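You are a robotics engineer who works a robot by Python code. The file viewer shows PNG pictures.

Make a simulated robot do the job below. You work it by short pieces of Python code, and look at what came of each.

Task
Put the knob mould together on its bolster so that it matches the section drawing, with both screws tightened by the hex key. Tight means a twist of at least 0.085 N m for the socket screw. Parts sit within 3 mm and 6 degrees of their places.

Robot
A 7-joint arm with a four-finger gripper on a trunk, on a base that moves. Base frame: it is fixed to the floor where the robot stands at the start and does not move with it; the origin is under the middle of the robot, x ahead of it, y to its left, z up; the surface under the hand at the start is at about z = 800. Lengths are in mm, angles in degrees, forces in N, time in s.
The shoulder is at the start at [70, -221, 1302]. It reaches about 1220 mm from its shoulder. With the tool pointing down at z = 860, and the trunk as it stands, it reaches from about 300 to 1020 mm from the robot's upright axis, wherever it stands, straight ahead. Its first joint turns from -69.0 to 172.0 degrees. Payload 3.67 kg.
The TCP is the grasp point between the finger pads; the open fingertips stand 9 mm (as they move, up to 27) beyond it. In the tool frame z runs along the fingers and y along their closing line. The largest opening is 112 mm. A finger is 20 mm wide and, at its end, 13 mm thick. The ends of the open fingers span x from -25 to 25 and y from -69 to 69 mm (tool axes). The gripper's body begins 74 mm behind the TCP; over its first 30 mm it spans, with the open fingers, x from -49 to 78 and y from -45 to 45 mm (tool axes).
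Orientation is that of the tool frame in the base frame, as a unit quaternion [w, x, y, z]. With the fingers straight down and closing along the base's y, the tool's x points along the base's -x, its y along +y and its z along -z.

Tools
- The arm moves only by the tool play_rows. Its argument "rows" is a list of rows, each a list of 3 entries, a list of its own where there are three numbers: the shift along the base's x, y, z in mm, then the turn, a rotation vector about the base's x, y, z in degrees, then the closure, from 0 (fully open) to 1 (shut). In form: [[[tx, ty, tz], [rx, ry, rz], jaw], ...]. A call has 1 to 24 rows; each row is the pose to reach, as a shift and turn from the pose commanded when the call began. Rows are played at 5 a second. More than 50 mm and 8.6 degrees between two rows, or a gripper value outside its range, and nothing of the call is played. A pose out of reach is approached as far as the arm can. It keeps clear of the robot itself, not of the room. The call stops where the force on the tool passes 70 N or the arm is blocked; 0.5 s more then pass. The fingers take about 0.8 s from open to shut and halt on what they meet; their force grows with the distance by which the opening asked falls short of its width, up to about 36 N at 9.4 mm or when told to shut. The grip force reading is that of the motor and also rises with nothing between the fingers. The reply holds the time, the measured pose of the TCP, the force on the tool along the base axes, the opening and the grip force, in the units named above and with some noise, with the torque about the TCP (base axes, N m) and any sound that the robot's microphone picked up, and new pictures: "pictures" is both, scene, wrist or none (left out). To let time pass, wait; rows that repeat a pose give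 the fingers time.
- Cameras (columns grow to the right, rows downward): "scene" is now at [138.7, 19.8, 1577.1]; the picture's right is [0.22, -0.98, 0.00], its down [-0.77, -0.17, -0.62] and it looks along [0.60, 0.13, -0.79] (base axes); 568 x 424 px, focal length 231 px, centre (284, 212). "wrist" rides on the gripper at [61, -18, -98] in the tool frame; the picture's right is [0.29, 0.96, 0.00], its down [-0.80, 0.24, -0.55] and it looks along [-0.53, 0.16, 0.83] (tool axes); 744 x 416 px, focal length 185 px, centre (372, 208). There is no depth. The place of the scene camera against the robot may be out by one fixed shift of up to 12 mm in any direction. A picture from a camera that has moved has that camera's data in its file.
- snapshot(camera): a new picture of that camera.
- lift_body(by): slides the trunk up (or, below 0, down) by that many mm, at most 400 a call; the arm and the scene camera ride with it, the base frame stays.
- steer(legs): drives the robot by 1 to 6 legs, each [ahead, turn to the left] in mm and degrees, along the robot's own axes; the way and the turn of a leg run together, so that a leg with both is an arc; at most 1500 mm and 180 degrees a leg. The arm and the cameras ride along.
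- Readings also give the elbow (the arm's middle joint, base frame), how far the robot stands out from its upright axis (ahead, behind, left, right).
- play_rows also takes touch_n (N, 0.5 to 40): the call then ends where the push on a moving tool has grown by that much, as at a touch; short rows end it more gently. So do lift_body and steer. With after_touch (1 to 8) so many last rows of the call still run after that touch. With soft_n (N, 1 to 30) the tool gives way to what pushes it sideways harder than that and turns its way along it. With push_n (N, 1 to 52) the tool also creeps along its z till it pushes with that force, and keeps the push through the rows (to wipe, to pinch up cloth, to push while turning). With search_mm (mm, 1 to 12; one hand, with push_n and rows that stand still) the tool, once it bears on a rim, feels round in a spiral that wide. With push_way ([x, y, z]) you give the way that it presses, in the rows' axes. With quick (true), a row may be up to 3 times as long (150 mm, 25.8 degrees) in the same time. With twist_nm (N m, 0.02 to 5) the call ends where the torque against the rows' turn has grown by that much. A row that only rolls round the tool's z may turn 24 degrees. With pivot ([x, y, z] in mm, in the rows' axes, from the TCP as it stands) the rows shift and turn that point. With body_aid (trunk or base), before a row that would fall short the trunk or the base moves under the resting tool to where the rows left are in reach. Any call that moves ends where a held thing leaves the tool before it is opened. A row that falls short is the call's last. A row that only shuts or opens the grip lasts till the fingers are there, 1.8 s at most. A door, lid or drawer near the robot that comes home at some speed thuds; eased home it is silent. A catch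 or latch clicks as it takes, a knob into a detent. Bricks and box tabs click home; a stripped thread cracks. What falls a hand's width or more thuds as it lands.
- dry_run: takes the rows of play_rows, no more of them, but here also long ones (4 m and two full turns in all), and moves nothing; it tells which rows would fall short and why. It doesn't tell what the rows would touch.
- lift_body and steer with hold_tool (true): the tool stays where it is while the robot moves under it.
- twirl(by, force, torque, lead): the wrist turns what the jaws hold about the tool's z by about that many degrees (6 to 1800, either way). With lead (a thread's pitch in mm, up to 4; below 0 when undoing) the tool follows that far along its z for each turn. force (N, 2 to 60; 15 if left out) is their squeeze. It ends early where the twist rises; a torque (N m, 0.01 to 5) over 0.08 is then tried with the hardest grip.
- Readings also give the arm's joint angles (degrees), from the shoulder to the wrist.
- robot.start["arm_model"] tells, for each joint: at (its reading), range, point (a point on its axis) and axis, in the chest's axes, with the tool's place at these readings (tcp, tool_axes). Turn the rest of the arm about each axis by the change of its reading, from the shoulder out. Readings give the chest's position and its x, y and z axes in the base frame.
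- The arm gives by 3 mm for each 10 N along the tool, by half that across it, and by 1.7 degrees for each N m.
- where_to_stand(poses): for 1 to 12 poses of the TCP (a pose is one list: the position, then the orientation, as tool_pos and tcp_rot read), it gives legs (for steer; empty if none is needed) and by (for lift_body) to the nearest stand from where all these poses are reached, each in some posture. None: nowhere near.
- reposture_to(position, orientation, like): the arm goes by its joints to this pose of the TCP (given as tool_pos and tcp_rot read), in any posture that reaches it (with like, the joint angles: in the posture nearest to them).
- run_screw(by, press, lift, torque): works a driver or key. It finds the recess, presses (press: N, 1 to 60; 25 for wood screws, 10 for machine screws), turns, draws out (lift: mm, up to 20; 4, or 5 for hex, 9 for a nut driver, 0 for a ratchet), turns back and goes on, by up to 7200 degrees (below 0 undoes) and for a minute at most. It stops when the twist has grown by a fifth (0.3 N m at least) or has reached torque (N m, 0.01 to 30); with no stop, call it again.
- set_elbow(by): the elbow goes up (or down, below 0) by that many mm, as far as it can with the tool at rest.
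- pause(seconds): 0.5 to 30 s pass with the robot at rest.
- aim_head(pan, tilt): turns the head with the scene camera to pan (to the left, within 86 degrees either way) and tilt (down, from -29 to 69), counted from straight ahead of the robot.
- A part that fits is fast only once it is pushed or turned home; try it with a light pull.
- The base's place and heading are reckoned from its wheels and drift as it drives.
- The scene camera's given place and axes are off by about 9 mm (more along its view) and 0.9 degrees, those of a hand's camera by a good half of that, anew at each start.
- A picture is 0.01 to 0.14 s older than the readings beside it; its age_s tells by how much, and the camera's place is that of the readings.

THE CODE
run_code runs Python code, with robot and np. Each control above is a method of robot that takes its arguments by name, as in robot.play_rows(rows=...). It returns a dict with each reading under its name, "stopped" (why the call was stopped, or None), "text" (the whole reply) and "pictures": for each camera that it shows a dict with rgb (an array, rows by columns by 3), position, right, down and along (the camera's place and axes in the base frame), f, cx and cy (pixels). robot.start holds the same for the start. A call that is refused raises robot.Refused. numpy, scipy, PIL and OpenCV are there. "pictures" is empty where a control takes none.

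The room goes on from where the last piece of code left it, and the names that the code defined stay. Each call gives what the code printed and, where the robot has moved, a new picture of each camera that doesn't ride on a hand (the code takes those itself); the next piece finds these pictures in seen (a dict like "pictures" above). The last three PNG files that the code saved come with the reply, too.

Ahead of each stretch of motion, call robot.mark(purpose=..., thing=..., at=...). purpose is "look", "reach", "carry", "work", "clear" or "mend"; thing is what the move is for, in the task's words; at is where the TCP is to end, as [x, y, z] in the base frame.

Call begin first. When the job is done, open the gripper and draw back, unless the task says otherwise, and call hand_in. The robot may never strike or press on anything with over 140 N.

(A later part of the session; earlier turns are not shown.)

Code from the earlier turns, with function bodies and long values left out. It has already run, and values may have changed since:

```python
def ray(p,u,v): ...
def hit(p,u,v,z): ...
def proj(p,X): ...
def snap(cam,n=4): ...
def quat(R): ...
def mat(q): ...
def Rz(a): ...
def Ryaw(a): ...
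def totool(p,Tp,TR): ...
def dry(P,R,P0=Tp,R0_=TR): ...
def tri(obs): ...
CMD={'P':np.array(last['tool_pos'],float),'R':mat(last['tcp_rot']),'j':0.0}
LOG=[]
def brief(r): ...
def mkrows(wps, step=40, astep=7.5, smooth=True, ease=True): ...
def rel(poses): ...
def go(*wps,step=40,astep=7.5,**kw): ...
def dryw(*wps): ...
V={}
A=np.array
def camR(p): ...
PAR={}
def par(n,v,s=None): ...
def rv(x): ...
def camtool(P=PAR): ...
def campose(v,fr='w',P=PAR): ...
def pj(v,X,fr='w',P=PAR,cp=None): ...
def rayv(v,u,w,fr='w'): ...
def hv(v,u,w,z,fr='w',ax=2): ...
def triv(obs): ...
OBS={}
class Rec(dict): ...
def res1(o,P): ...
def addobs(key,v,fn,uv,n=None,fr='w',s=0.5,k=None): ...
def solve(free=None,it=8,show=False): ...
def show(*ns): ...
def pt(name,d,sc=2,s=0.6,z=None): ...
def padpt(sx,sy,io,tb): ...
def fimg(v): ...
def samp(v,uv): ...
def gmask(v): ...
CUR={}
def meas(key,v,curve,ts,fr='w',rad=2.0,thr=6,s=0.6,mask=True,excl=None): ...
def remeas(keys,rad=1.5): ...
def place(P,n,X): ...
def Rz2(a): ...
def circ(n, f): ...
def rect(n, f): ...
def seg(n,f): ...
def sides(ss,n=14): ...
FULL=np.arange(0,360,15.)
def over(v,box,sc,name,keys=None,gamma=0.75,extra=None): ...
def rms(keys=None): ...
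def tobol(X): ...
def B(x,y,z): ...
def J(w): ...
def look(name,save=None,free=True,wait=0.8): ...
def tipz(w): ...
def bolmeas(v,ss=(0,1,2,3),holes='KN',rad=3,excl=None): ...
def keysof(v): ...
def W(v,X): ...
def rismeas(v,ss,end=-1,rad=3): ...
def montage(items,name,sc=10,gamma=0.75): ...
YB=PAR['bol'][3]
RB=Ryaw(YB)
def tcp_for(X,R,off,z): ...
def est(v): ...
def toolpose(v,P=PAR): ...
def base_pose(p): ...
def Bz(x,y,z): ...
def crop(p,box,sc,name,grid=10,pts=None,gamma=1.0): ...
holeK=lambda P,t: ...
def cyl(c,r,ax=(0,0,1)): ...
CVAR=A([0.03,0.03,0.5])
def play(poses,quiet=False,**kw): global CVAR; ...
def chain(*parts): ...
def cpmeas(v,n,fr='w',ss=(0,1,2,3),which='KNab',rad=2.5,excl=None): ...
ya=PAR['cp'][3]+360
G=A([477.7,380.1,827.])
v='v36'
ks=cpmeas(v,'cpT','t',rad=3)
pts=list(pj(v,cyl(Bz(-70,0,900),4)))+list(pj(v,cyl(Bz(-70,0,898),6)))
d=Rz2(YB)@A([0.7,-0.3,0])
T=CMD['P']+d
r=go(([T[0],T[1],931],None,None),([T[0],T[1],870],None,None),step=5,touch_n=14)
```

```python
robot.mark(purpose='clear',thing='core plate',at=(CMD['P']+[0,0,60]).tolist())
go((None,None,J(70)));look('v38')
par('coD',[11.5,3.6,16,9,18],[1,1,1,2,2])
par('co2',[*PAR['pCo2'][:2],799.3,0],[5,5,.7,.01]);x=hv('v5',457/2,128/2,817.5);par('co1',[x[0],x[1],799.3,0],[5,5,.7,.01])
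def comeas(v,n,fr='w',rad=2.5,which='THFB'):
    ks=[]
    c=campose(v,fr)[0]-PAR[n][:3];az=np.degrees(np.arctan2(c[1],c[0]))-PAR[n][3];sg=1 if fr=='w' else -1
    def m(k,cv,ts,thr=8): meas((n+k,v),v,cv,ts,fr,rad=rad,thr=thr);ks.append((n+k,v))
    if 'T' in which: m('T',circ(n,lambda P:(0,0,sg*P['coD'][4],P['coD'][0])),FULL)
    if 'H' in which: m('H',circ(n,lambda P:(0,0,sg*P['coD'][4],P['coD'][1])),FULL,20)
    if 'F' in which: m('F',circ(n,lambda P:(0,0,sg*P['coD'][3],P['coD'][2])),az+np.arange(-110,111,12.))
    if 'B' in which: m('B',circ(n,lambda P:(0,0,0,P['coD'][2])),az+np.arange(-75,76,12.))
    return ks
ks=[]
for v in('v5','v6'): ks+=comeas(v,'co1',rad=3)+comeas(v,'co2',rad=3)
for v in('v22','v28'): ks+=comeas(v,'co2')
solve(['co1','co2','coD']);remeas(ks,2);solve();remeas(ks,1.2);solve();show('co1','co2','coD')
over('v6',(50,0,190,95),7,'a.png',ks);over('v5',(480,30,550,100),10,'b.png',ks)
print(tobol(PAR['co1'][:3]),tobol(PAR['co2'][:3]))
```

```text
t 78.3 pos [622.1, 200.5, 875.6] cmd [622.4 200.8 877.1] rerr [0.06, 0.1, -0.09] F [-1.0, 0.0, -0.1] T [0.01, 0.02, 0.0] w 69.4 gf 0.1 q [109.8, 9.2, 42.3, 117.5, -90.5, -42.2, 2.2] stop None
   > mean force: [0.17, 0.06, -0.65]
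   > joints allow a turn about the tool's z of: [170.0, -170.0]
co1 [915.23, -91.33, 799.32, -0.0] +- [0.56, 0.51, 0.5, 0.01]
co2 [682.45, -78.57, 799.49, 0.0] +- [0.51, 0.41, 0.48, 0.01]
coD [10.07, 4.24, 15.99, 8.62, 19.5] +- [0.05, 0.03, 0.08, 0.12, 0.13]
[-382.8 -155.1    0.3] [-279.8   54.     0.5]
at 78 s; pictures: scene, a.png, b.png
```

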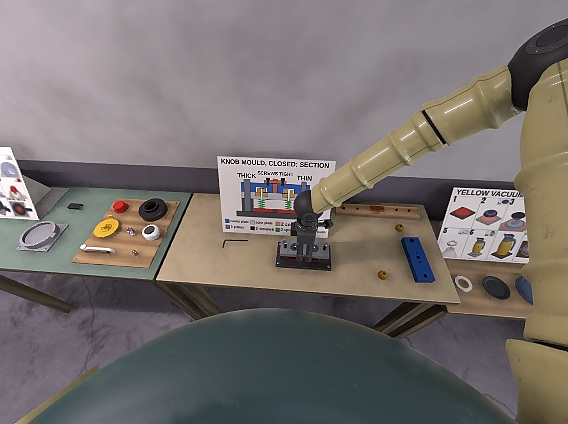

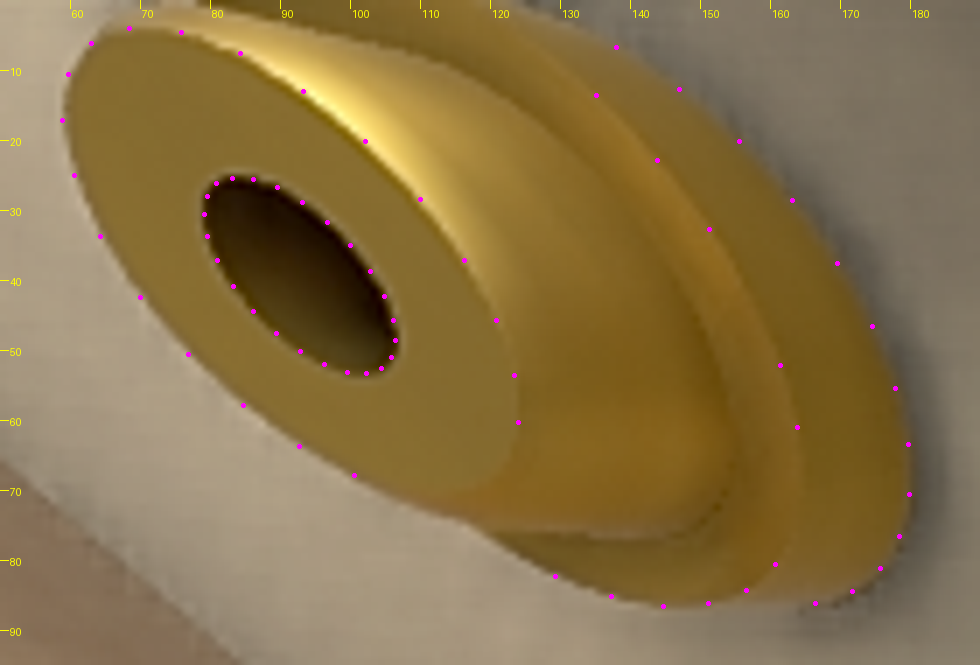

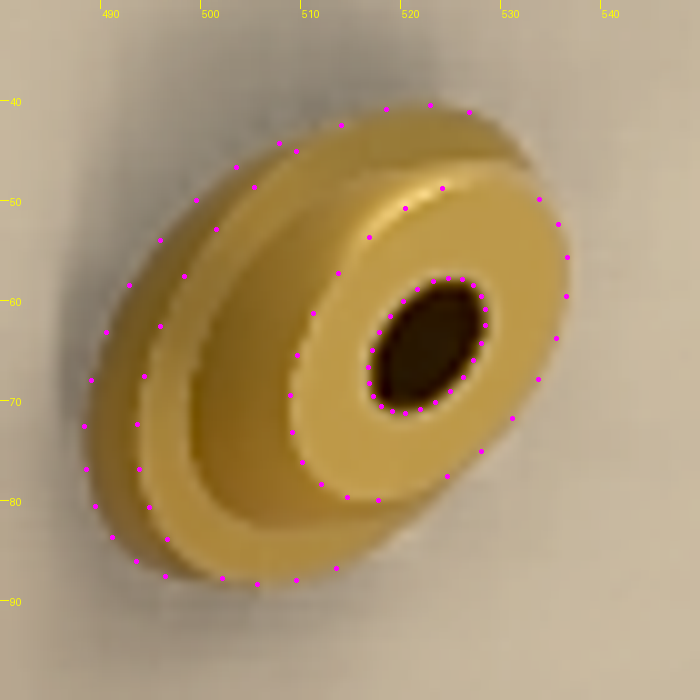

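```python
G=A([*PAR['co2'][:2],835.3])
robot.mark(purpose='reach',thing='core',at=G.tolist())
go((CMD['P']+[0,0,40],None,None),(Bz(-12,1,940),None,J(66)),(Bz(-110,20,938),None,J(50)),(Bz(-262,51,890),None,J(40)),(G+[0,0,30],None,None));look('v39','a.png')
ks=comeas('v39','co2',rad=3,which='THF');solve(['@v39']);remeas(ks,1.5);solve(['@v39','co2']);est('v39');show('co2');rms(ks)
# seated core plate
par('cps',[*B(0,0,0)[:2],866.8,YB],[2,2,2,1]);v='v38'
ks=cpmeas(v,'cps',which='ab',ss=(1,3),rad=3)+bolmeas(v,(3,),'');solve(['cps','@'+v]);remeas(ks,1.5);solve(['cps','@'+v]);show('cps');est(v);print(tobol(PAR['cps'][:3]))
```

```text
t 81.4 pos [682.8, -78.1, 862.2] cmd [682.5 -78.5 863.8] rerr [0.32, 0.06, 0.16] F [-0.3, 0.4, -0.7] T [0.01, 0.05, 0.02] w 40.0 gf 0.1 q [117.4, 37.2, 22.8, 127.4, -103.3, -37.8, -14.5] stop None
   > joints allow a turn about the tool's z of: [190.0, -230.0]
v39 tp [ 0.3  0.4 -1.6] [0.32, 0.06, 0.16] cam [ 0.8 -0.3 -0.4] [0.24, 0.0, -0.05] fit [ 0.5 -0.1 -0.5] [0.13, 0.02, 0.03]
co2 [682.44, -78.57, 799.49, 0.0] +- [0.09, 0.04, 0.08, 0.01]
{('co2T', 'v39'): (23, -0.01, 0.83), ('co2H', 'v39'): (24, 0.17, 0.2), ('co2F', 'v39'): (16, -0.04, 0.14)}
cps [622.92, 199.99, 867.1, 113.08] +- [0.36, 0.55, 0.59, 0.16]
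v38 tp [-0.3 -0.3 -1.5] [0.06, 0.1, -0.09] cam [-0.1 -0.8 -1.3] [0.12, 0.2, -0.26] fit [ 0.2 -0.1 -0.6] [0.08, 0.06, -0.05]
[-0.2 -0.5 68.1]
at 81 s; pictures: scene, a.png
```

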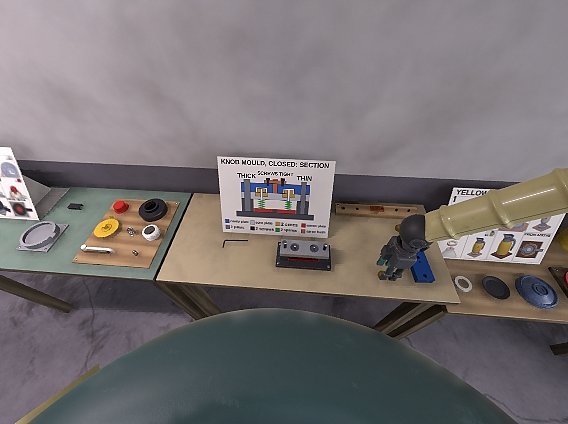

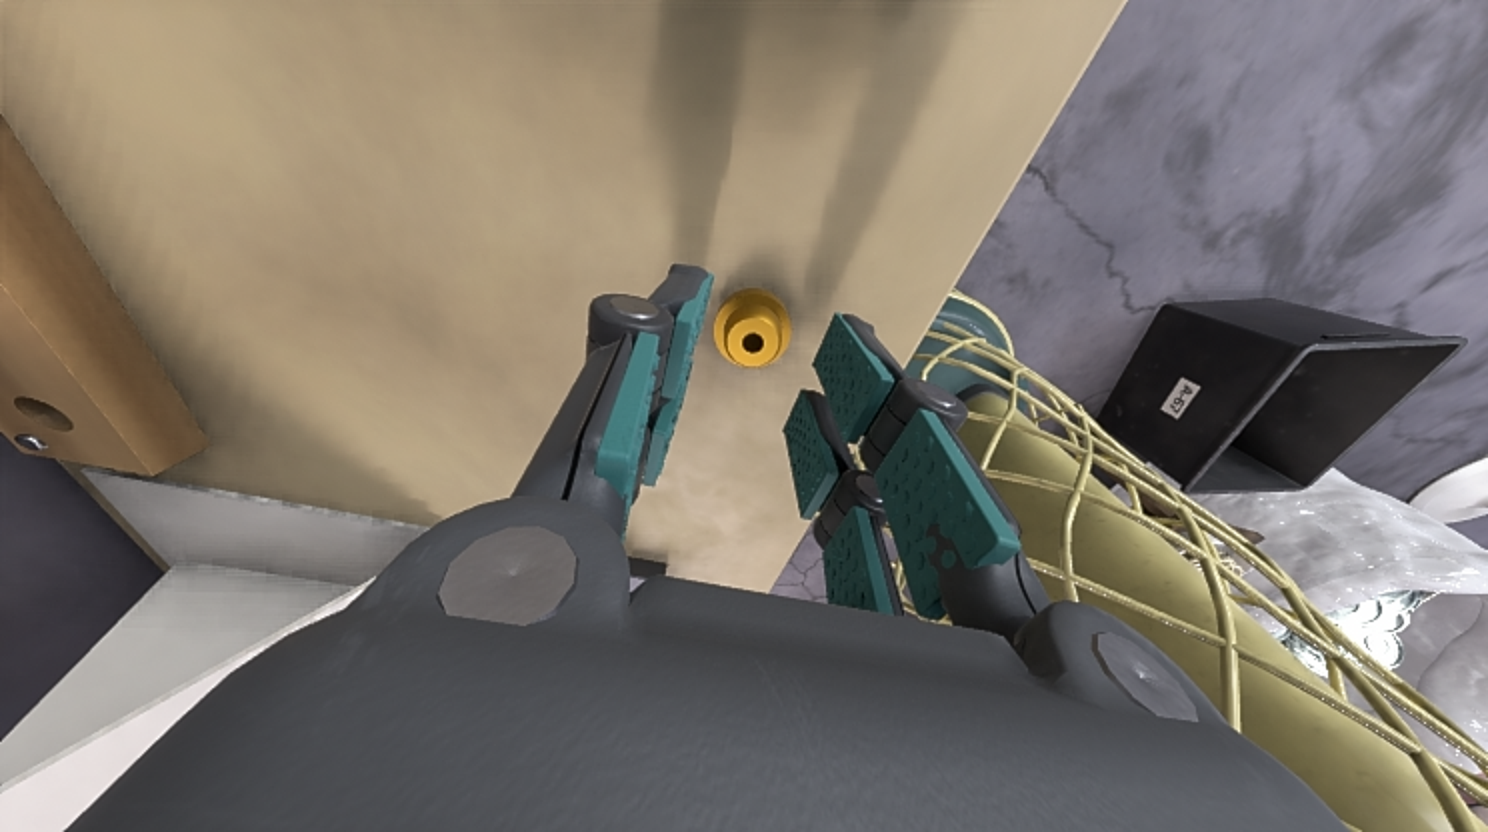

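```python
G=A([682.1,-78.5,835.3])
go((G,None,None),step=20,quiet=True); r=go((None,None,J(13)));look('v40')
PK=place(PAR,'cps',A([34,0,0.]));T=A([PK[0],PK[1],894.])
robot.mark(purpose='carry',thing='core',at=T.tolist())
if 17<r['grip_width']<25:
    go((G+[-2,4,30],None,None),(Bz(-130,35,940),None,None),(Bz(-40,15,946),None,None),(Bz(28,1,934),None,None),(T+[0,0,25],None,None));look('v41','a.png')
    v='v41';par('coT',[0,0,36,0],[3,3,.7,.01])
    ks=comeas(v,'coT','t',which='THF');ks2=cpmeas(v,'cps',which='b',ss=(1,3),rad=2.5)
    solve(['coT','@'+v]);remeas(ks+ks2,1.3);solve(['coT','@'+v]);show('coT');est(v);rms(ks+ks2)
    print((W(v,PAR['coT'][:3])-PK)@Rz2(YB))
    over(v,(330,20,480,220),6,'b.png')
```

```text
t 82.8 pos [681.4, -78.0, 832.8] cmd [682.1 -78.5 835.1] rerr [0.32, 0.06, 0.16] F [-0.5, -0.6, 1.0] T [-0.02, 0.05, -0.03] w 29.9 gf 35.6 q [113.9, 36.3, 22.8, 125.7, -106.7, -36.7, -12.0] stop None
   > mean force: [0.16, -0.25, 0.38]
   > joints allow a turn about the tool's z of: [190.0, -230.0]
at 83 s; pictures: scene
```

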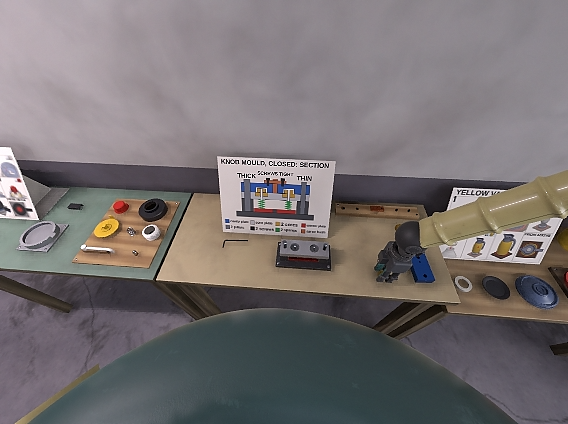

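```python
v='v40';V[v]['free']=False;V[v].pop('bp',None)
ks=comeas(v,'co2',rad=3,which='THF');solve(['@'+v]);remeas(ks,1.5);solve(['@'+v]);est(v)
for k in ks: OBS.pop(k,None);CUR.pop(k)
montage([(v,(330,130,430,230))],'b.png',sc=9)
for c_,r_ in LOG[-12:]:
    if c_: print(A(r_['tool_pos'])-c_['P'])
```

```text
v40 tp [-0.7  0.5 -2.3] [0.32, 0.06, 0.16] cam [-0.1  1.1 -1.6] [0.35, 0.01, 0.04] fit [ 0.2 -0.3 -1.6] [0.25, 0.03, 0.08]
[ 0.5  1.4 -1.4]
[-0.4 -0.9  0.3]
[ 0.6  0.4 -1. ]
[-0.2 -0.9 -1. ]
[-3.2 -1.2  0.1]
[-1.1  0.2  1.1]
[-0.3 -0.3 -1.5]
[ 0.4  0.5 -3.1]
[ 0.6 -0.6 -0.7]
[-0.7  0.5 -2.3]
at 83 s; pictures: b.png
```

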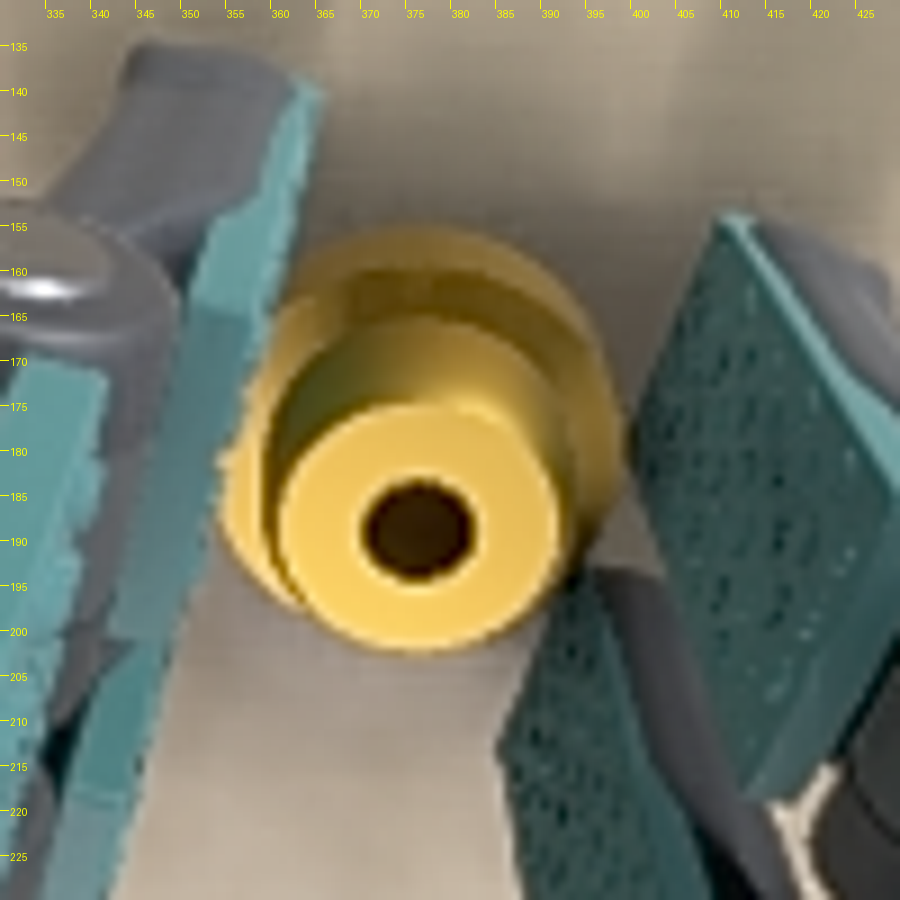

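```python
CMD['P'][2]-=1.3;CVAR[2]=0.15
robot.mark(purpose='mend',thing='core',at=[682.1,-78.5,837])
go((None,None,J(35)),quiet=True)
G=A([682.1,-78.5,837.0])
r=play([(G,RB,J(35)),(G,RB,J(13))]);look('v40b')
robot.mark(purpose='carry',thing='core',at=T.tolist())
if 17<r['grip_width']<25:
    go((G+[-2,4,30],None,None),(Bz(-130,35,942),None,None),(Bz(-40,15,948),None,None),(Bz(28,1,936),None,None),(T+[0,0,26],None,None));look('v41','a.png')
    v='v41';par('coT',[0,0,37.6,0],[3,3,.7,.01])
    ks=comeas(v,'coT','t',which='THF');ks2=cpmeas(v,'cps',which='b',ss=(1,3),rad=2.5)
    solve(['coT','@'+v]);remeas(ks+ks2,1.3);solve(['coT','@'+v]);show('coT');est(v);rms(ks+ks2)
    print((W(v,PAR['coT'][:3])-PK)@Rz2(YB))
    over(v,(330,20,480,220),6,'b.png')
```

```text
t 84.6 pos [683.0, -78.3, 836.7] cmd [682.1 -78.5 837. ] rerr [0.16, 0.03, 0.0] F [0.9, 0.5, 0.5] T [0.04, 0.04, 0.02] w 20.4 gf 21.1 q [114.1, 36.5, 23.1, 125.9, -106.5, -37.3, -12.1] stop None
   > joints allow a turn about the tool's z of: [190.0, -230.0]
t 87.3 pos [608.2, 232.9, 921.8] cmd [609.5 231.3 920.4] rerr [0.16, 0.03, 0.0] F [-0.4, 1.0, 0.0] T [0.0, 0.01, -0.01] w 20.4 gf 21.2 q [112.7, 7.7, 46.5, 117.8, -85.2, -45.1, 1.3] stop None
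   > joints allow a turn about the tool's z of: [200.0, -170.0]
coT [-0.67, -0.12, 37.61, 0.0] +- [0.28, 0.21, 0.59, 0.01]
v41 tp [-1.3  1.6  1.4] [0.16, 0.03, 0.0] cam [ 0.5 -1.1  1.1] [-0.03, -0.08, 0.05] fit [-0.3  0.5  0.9] [0.04, -0.01, 0.04]
{('coTT', 'v41'): (8, 0.16, 0.25), ('coTH', 'v41'): (17, -0.25, 0.28), ('coTF', 'v41'): (4, -0.01, 0.08), ('cpsR', 'v41'): (14, 0.07, 0.21), ('cpsb', 'v41'): (24, 0.05, 0.19)}
[ 1.3 -0.  16.5]
at 87 s; pictures: scene, a.png, b.png
```

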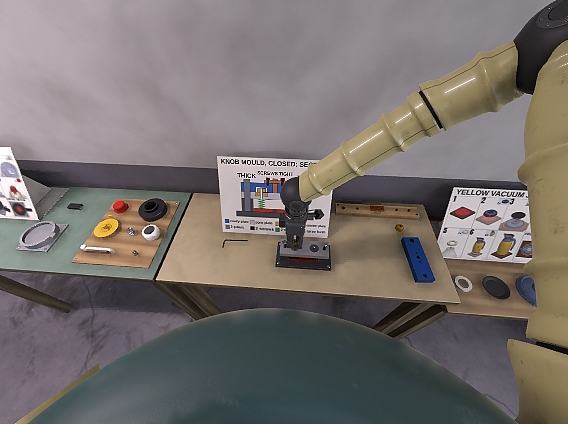

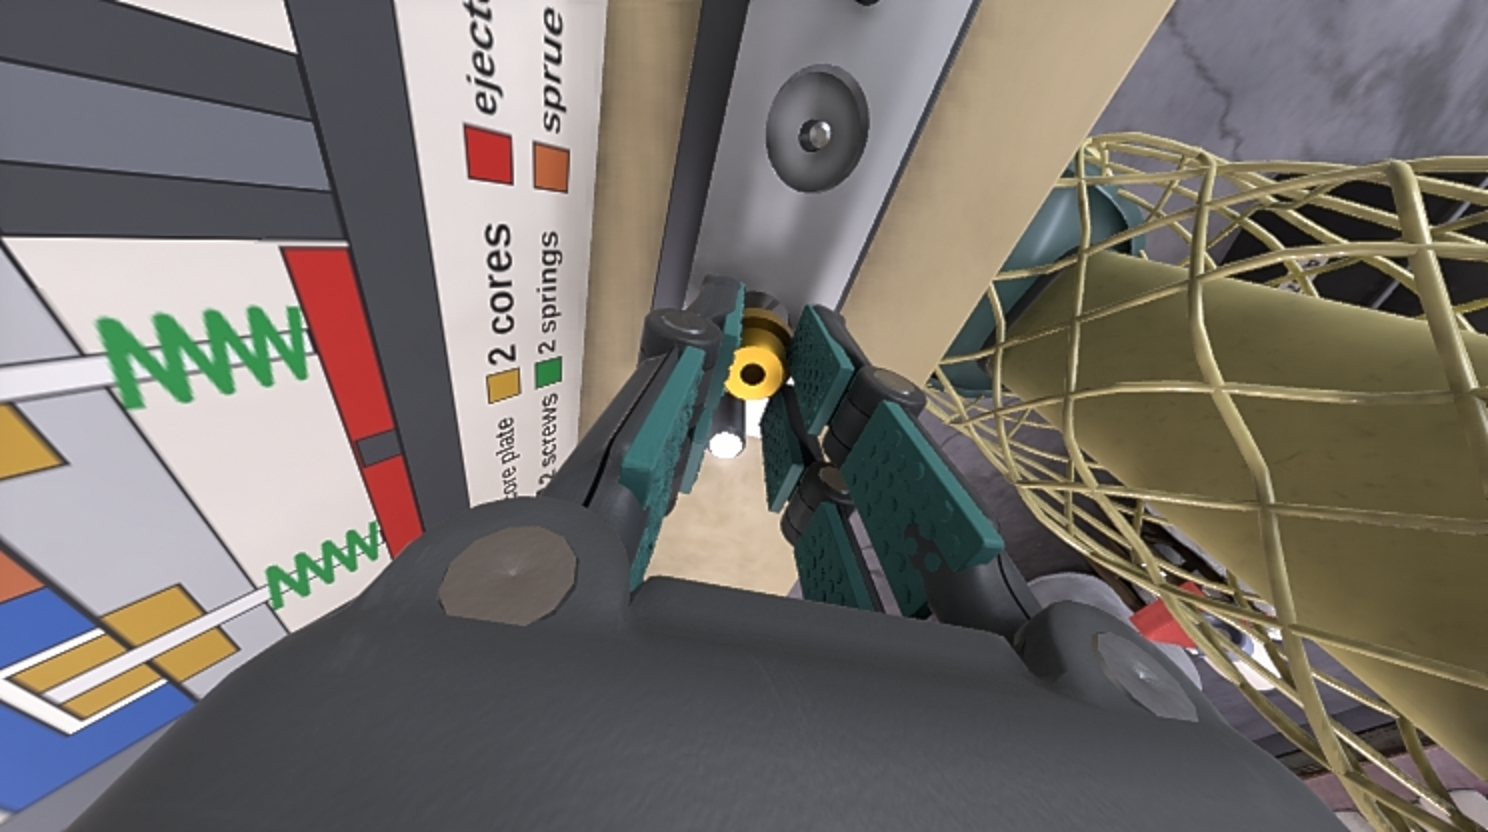

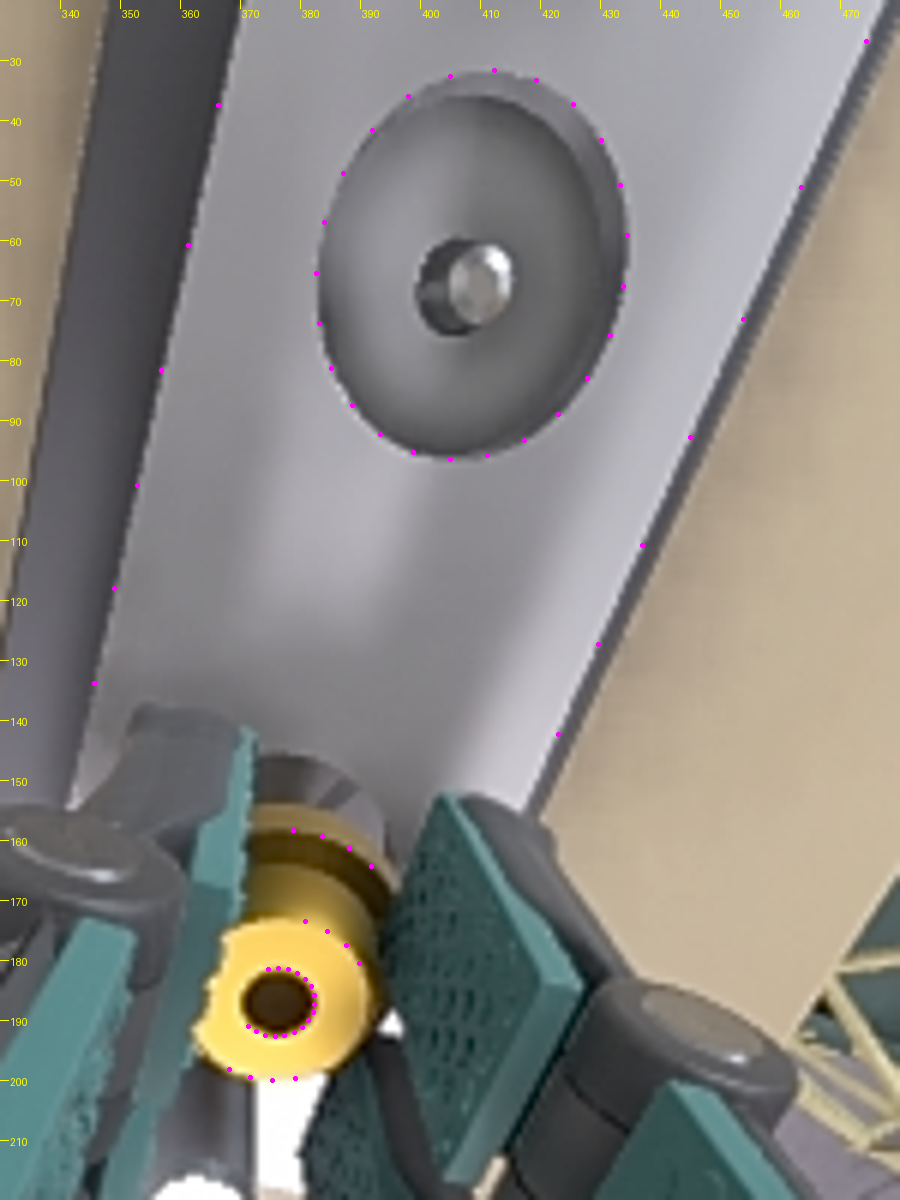

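```python
T=CMD['P']+Rz2(YB)@A([-1.1,0,0])
r=go(([T[0],T[1],916],None,None),([T[0],T[1],890],None,None),step=4,touch_n=7);look('v42','a.png',free=False)
```

```text
t 89.6 pos [611.1, 231.2, 894.1] cmd [610.  230.3 894.1] rerr [0.0, 0.0, 0.0] F [-0.2, -0.6, -0.9] T [-0.02, 0.0, -0.05] w 20.4 gf 21.9 q [111.1, 6.4, 44.6, 116.7, -87.3, -43.3, 2.5] stop stopped in row 9: the force on the tool changed by as much as was asked; the commanded pose now lies on the row's line, as far along as the tool got
   > joints allow a turn about the tool's z of: [190.0, -170.0]
   > stopped in row 9: the force on the tool changed by as much as was asked; the commanded pose now lies on the row's line, as far along as the tool got
at 90 s; pictures: scene, a.png
```

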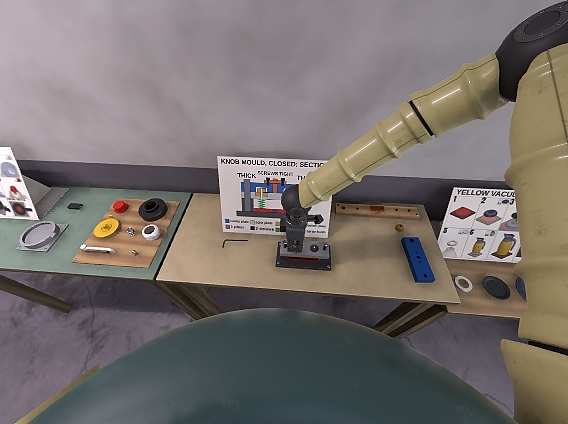

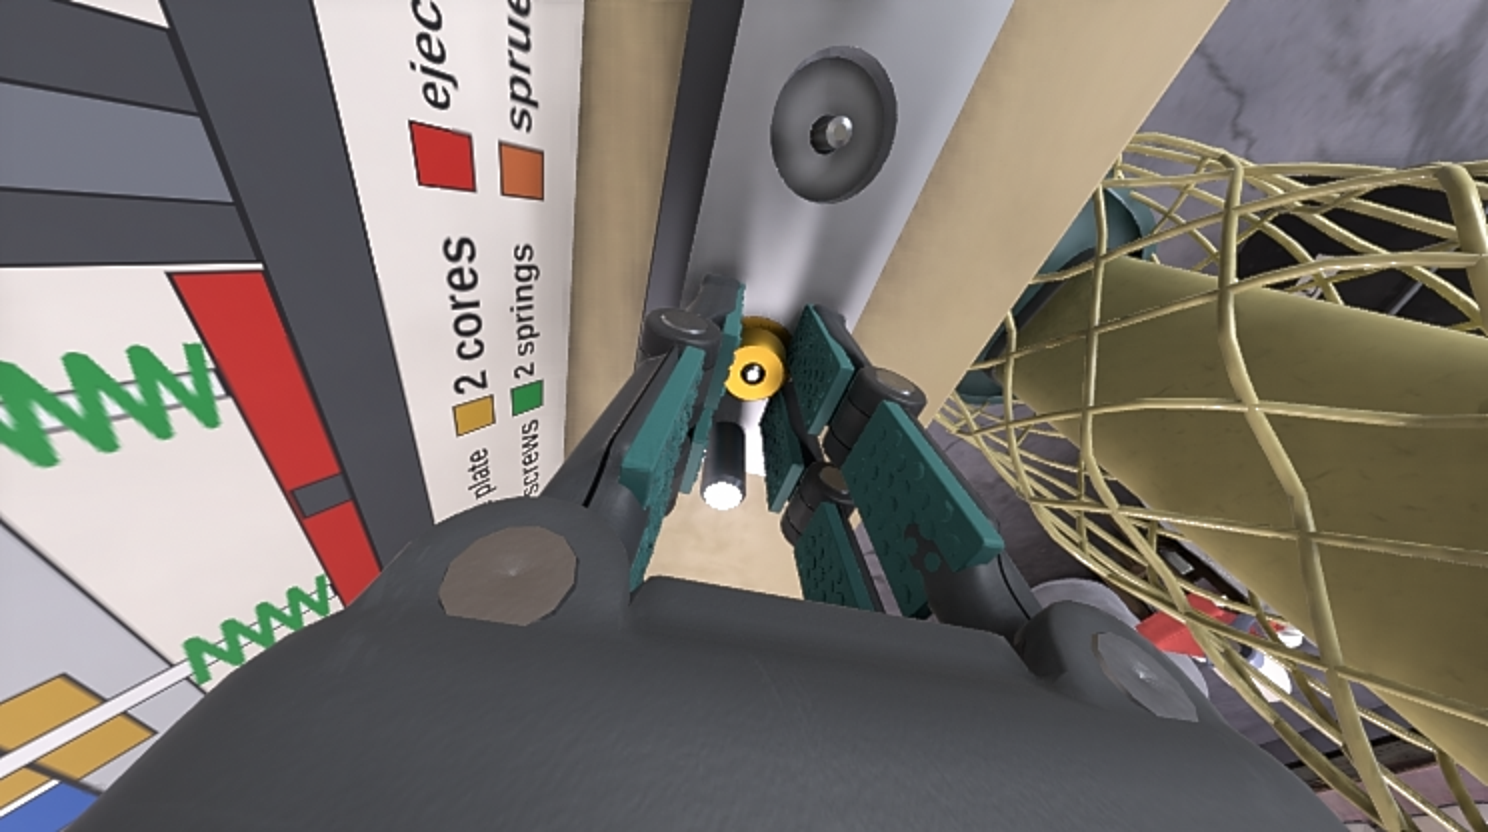

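```python
robot.mark(purpose='clear',thing='core',at=(CMD['P']+[0,0,45]).tolist())
go((None,None,J(36)),quiet=True);look('v43')
G=A([*PAR['co1'][:2],837.3])
robot.mark(purpose='reach',thing='core',at=G.tolist())
go((CMD['P']+[0,0,25],None,None),(Bz(15,-2,940),None,None),(Bz(-110,-35,940),None,None),(Bz(-365,-147,893),None,None),(G+[0,0,32],None,None));look('v44','a.png')
v='v44';ks=comeas(v,'co1',rad=3,which='THF');solve(['@'+v]);remeas(ks,1.5);solve(['@'+v]);est(v);rms(ks)
montage([('v43',(340,140,420,220))],'b.png',sc=9)
```

```text
t 93.5 pos [914.2, -91.7, 870.6] cmd [915.2 -91.3 869.9] rerr [0.16, 0.03, 0.0] F [0.6, 0.2, -0.7] T [0.03, -0.02, 0.0] w 36.1 gf 0.1 q [109.9, 39.5, 34.0, 97.1, -75.8, -46.7, -53.7] stop None
   > joints allow a turn about the tool's z of: [320.0, -120.0]
v44 tp [-1.  -0.4  0.7] [0.16, 0.03, 0.0] cam [-1.3 -1.8  0.2] [0.02, -0.08, 0.15] fit [-0.1 -0.   0.2] [0.07, -0.03, 0.04]
{('co1T', 'v44'): (24, -0.11, 0.76), ('co1H', 'v44'): (24, 0.21, 0.21), ('co1F', 'v44'): (11, -0.06, 0.45)}
at 94 s; pictures: scene, a.png, b.png
```

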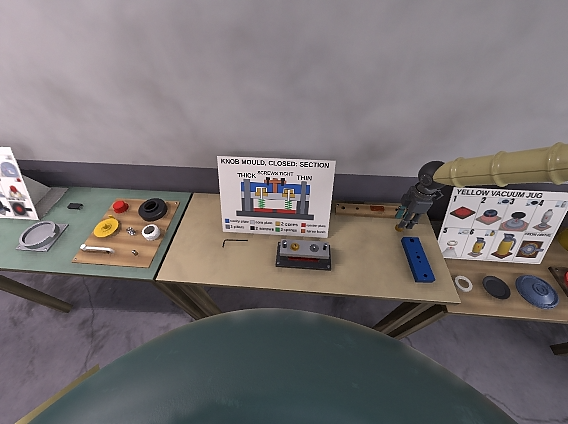

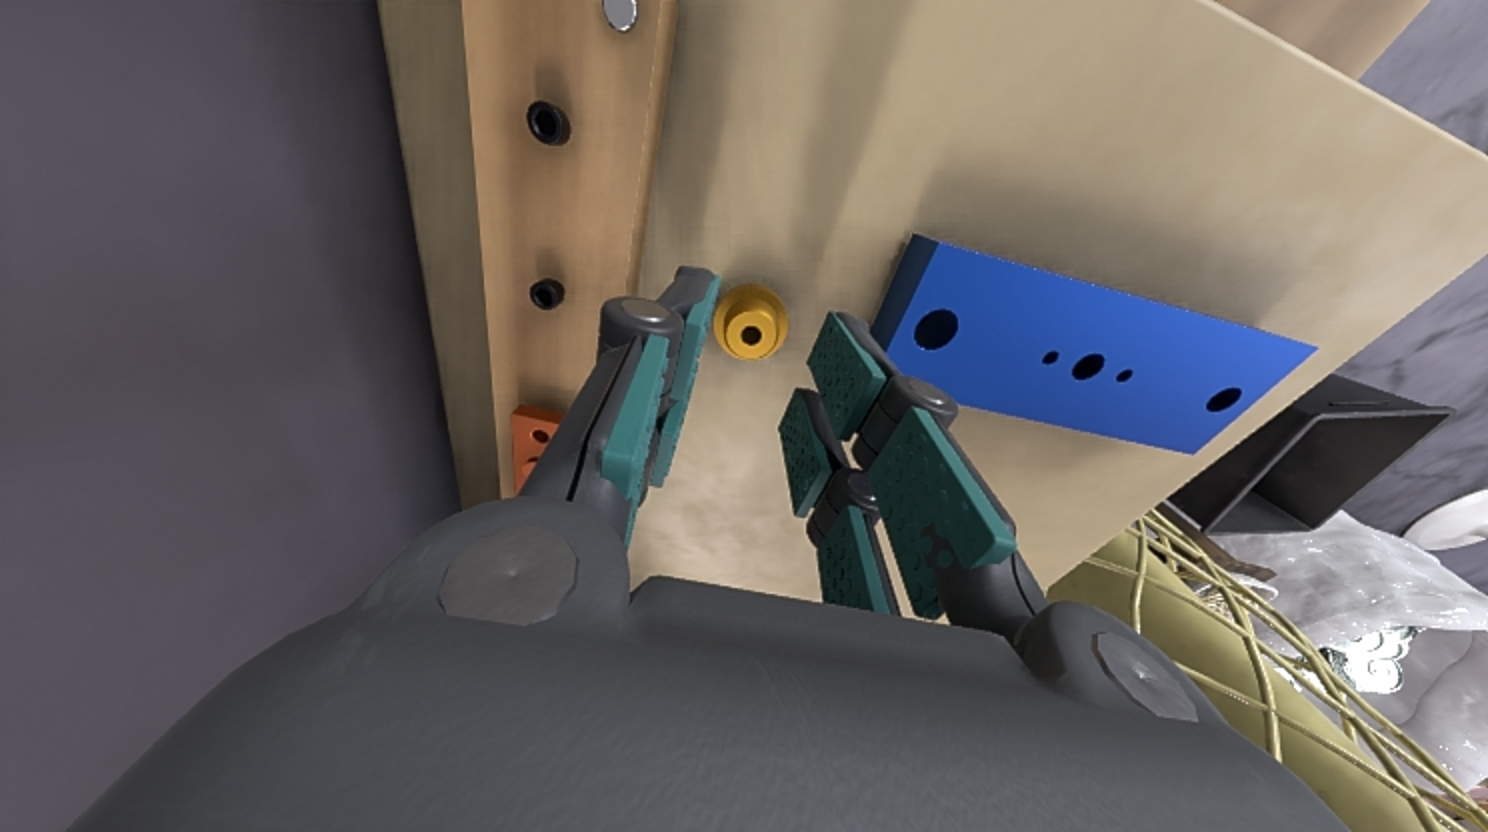

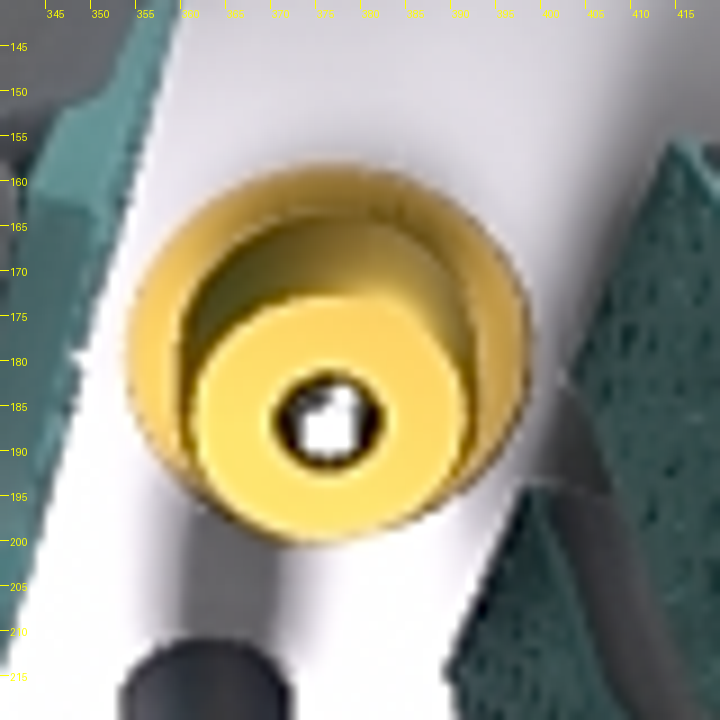

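```python
G=A([915.3,-91.3,837.0])
go((G,None,None),step=20,quiet=True); r=go((None,None,J(13)));look('v45','c.png')
PN=place(PAR,'cps',A([-34,0,0.]));T=A([PN[0],PN[1],894.])+Rz2(YB)@A([-0.8,0,0])
robot.mark(purpose='carry',thing='core',at=T.tolist())
if 17<r['grip_width']<25:
    go((G+[-2,4,32],None,None),(Bz(-140,-35,940),None,None),(Bz(-65,-8,948),None,None),(Bz(-37,-1,938),None,None),(T+[0,0,26],None,None));look('v46','a.png')
    v='v46';par('coT2',[0,0,37.6,0],[3,3,.7,.01])
    ks=comeas(v,'coT2','t',which='THF');ks2=cpmeas(v,'cps',which='',ss=(1,2,3),rad=2.5)+bolmeas(v,(2,3),'')
    solve(['coT2','@'+v]);remeas(ks+ks2,1.3);solve(['coT2','@'+v]);show('coT2');est(v);rms(ks+ks2)
    print((W(v,PAR['coT2'][:3])-PN)@Rz2(YB))
```

```text
t 95.5 pos [914.1, -91.4, 836.5] cmd [915.2 -91.3 837. ] rerr [0.0, 0.0, 0.0] F [0.2, -0.4, 1.5] T [0.04, -0.07, 0.01] w 20.1 gf 21.0 q [106.7, 38.6, 34.3, 95.3, -77.1, -44.9, -53.2] stop None
   > mean force: [-0.29, -0.25, 0.62]
   > joints allow a turn about the tool's z of: [320.0, -120.0]
t 98.4 pos [636.2, 169.1, 920.6] cmd [636.5 168.  920.1] rerr [0.06, 0.1, 0.0] F [-0.3, -0.2, -0.8] T [0.0, -0.01, 0.01] w 20.1 gf 21.4 q [114.5, 14.1, 42.4, 121.1, -87.3, -43.6, -2.4] stop None
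   > joints allow a turn about the tool's z of: [230.0, -170.0]
coT2 [-0.49, -0.08, 37.7, -0.0] +- [0.28, 0.21, 0.61, 0.01]
v46 tp [-0.3  1.1  0.5] [0.06, 0.1, 0.0] cam [-0.7  0.7  0.3] [-0.09, 0.04, 0.11] fit [0.  0.3 0.4] [-0.24, -0.03, 0.16]
{('coT2T', 'v46'): (7, 0.39, 0.49), ('coT2H', 'v46'): (17, -0.11, 0.19), ('coT2F', 'v46'): (4, -0.21, 0.19), ('cpsR', 'v46'): (22, -0.14, 0.33), ('bolR', 'v46'): (28, 0.22, 0.41)}
[-0.1 -0.2 15.8]
at 98 s; pictures: scene, c.png, a.png
```

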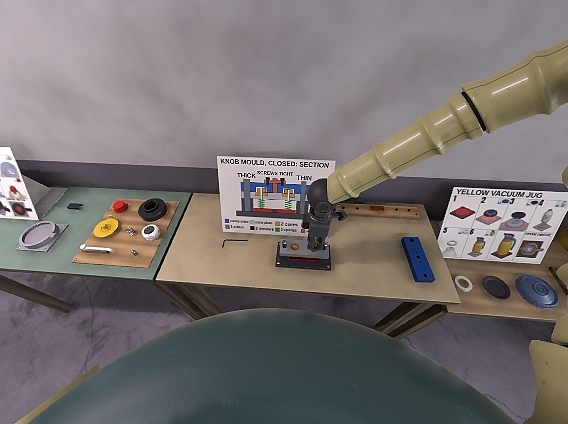

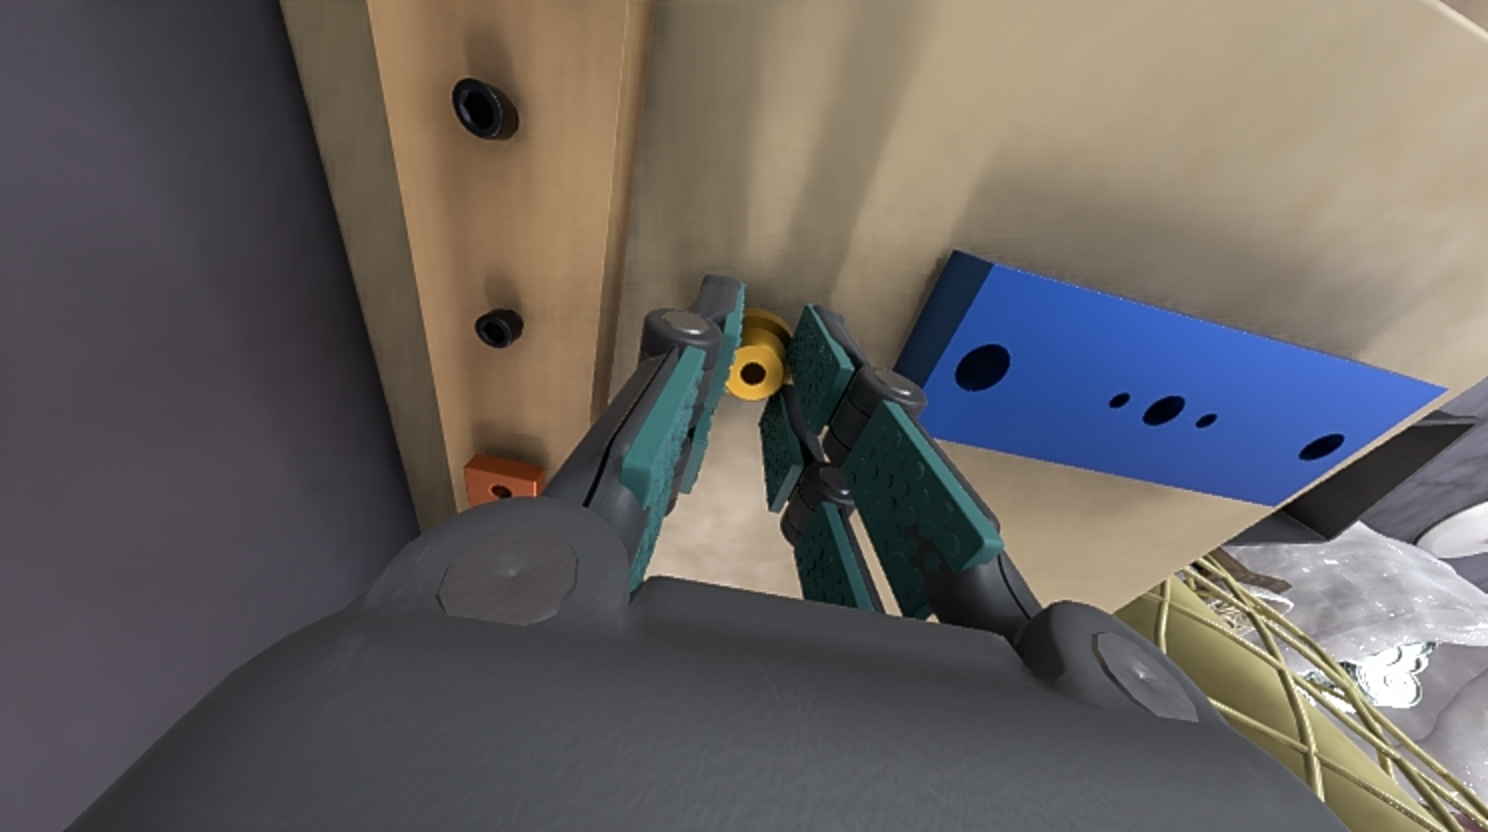

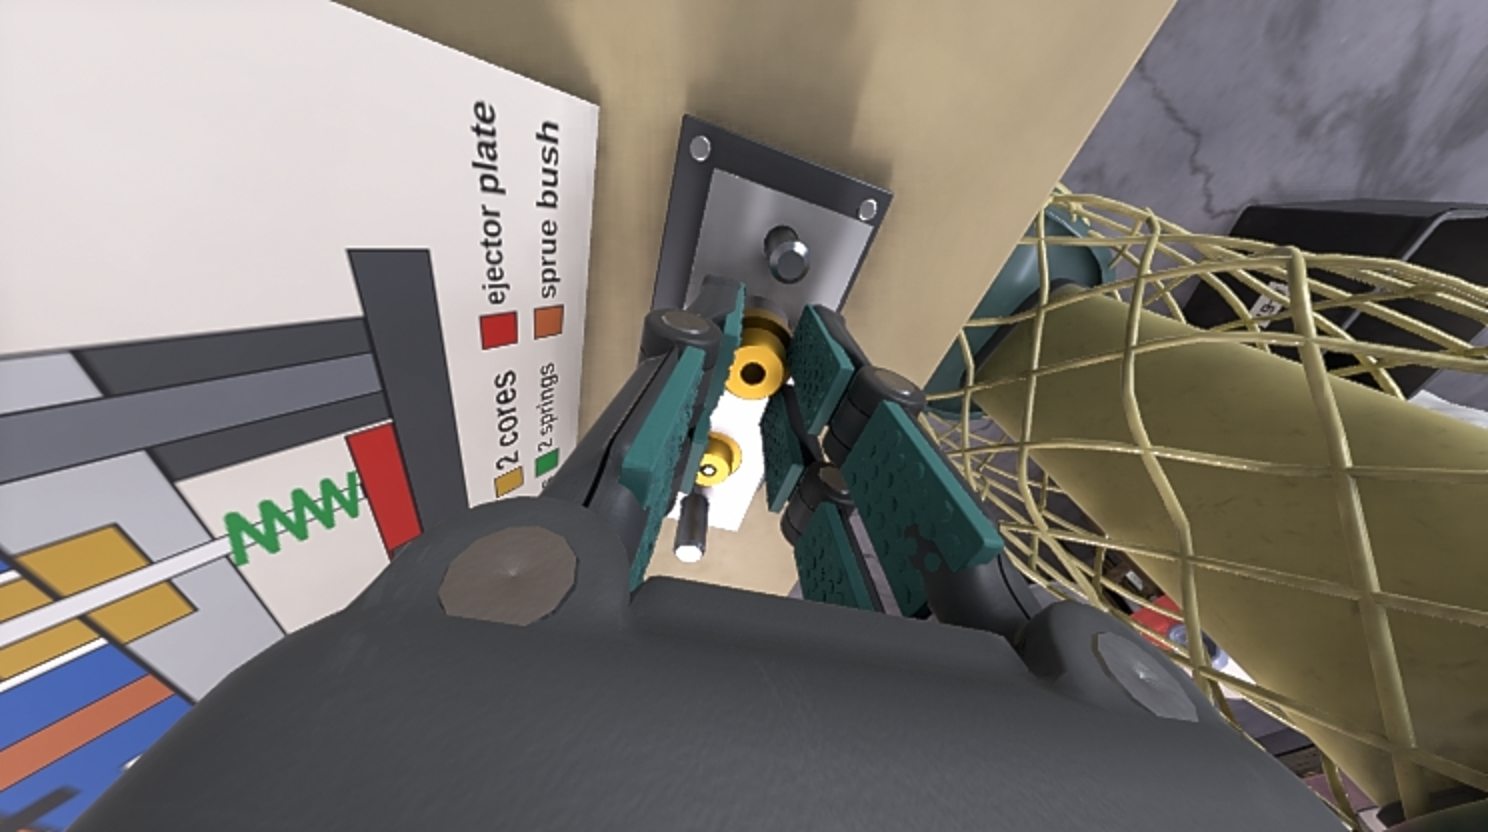

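```python
T=CMD['P']+Rz2(YB)@A([0.1,0.1,0])
r=go(([T[0],T[1],890],None,None),step=4,touch_n=7);look('v47','a.png',free=False)
k_=hv('v45',983/2,367/2,823);n_=hv('v45',1321/2,447/2,823);c_=(k_+n_)/2;d=k_-n_;print(np.linalg.norm(d))
par('cv',[*c_,np.degrees(np.arctan2(d[1],d[0]))],[5,5,4,5]);par('cvD',[85,29,8.2,6.2,6.2,3,18,24],[1,1,1,1,1,1,2,3])
def cvmeas(v,n,fr='w',ss=(0,1,2,3),which='KNSab',rad=2.5,excl=None):
    ks=[]
    def m(k,cv,ts,thr=15): meas((n+k,v),v,cv,ts,fr,rad=rad,thr=thr,excl=excl);ks.append((n+k,v))
    if len(ss): m('R',rect(n,lambda P:(0,0,0,P['cvD'][0],P['cvD'][1])),sides(ss))
    if 'K' in which: m('K',circ(n,lambda P:(70,0,0,P['cvD'][2])),FULL)
    if 'N' in which: m('N',circ(n,lambda P:(-70,0,0,P['cvD'][3])),FULL)
    if 'S' in which: m('S',circ(n,lambda P:(0,0,0,P['cvD'][4])),FULL)
    if 'a' in which: m('a',circ(n,lambda P:(P['cvD'][6],0,0,P['cvD'][5])),FULL)
    if 'b' in which: m('b',circ(n,lambda P:(-P['cvD'][6],0,0,P['cvD'][5])),FULL)
    return ks
ks=cvmeas('v44','cv',rad=3)+cvmeas('v45','cv',rad=3)
for v in('v44','v45'):
    meas(('cvB',v),v,rect('cv',lambda P:(0,0,-P['cvD'][7],P['cvD'][0],P['cvD'][1])),sides([0]),rad=3,thr=15);ks.append(('cvB',v))
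solve(['cv','cvD']);remeas(ks,1.5);solve();show('cv','cvD');rms(ks)
```

```text
t 100.6 pos [635.8, 167.6, 896.1] cmd [636.4 168.1 896.1] rerr [0.16, 0.03, 0.0] F [0.4, 0.1, 1.4] T [-0.01, 0.03, 0.02] w 20.1 gf 21.7 q [112.8, 12.8, 40.8, 120.0, -89.6, -41.9, -0.9] stop stopped in row 9: the force on the tool changed by as much as was asked; the commanded pose now lies on the row's line, as far along as the tool got
   > joints allow a turn about the tool's z of: [220.0, -170.0]
   > stopped in row 9: the force on the tool changed by as much as was asked; the commanded pose now lies on the row's line, as far along as the tool got
138.62951240667476
cv [799.0, -172.33, 822.22, 26.72] +- [0.5, 0.42, 0.69, 0.13]
cvD [84.96, 29.05, 8.23, 6.19, 5.98, 2.88, 18.01, 23.53] +- [0.13, 0.09, 0.07, 0.08, 0.07, 0.05, 0.08, 0.34]
{('cvR', 'v44'): (47, 0.0, 0.16), ('cvK', 'v44'): (24, -0.03, 0.12), ('cvN', 'v44'): (24, 0.03, 0.14), ('cvS', 'v44'): (24, 0.05, 0.13), ('cva', 'v44'): (24, 0.07, 0.15), ('cvb', 'v44'): (24, 0.05, 0.12), ('cvR', 'v45'): (44, 0.03, 0.19), ('cvK', 'v45'): (24, 0.03, 0.12), ('cvN', 'v45'): (24, 0.03, 0.14), ('cvS', 'v45'): (24, -0.03, 0.13), ('cva', 'v45'): (24, -0.04, 0.13), ('cvb', 'v45'): (24, -0.01, 0.13), ('cvB', 'v44'): (9, -0.05, 0.1), ('cvB', 'v45'): (10, 0.07, 0.13)}
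at 101 s; pictures: scene, a.png
```

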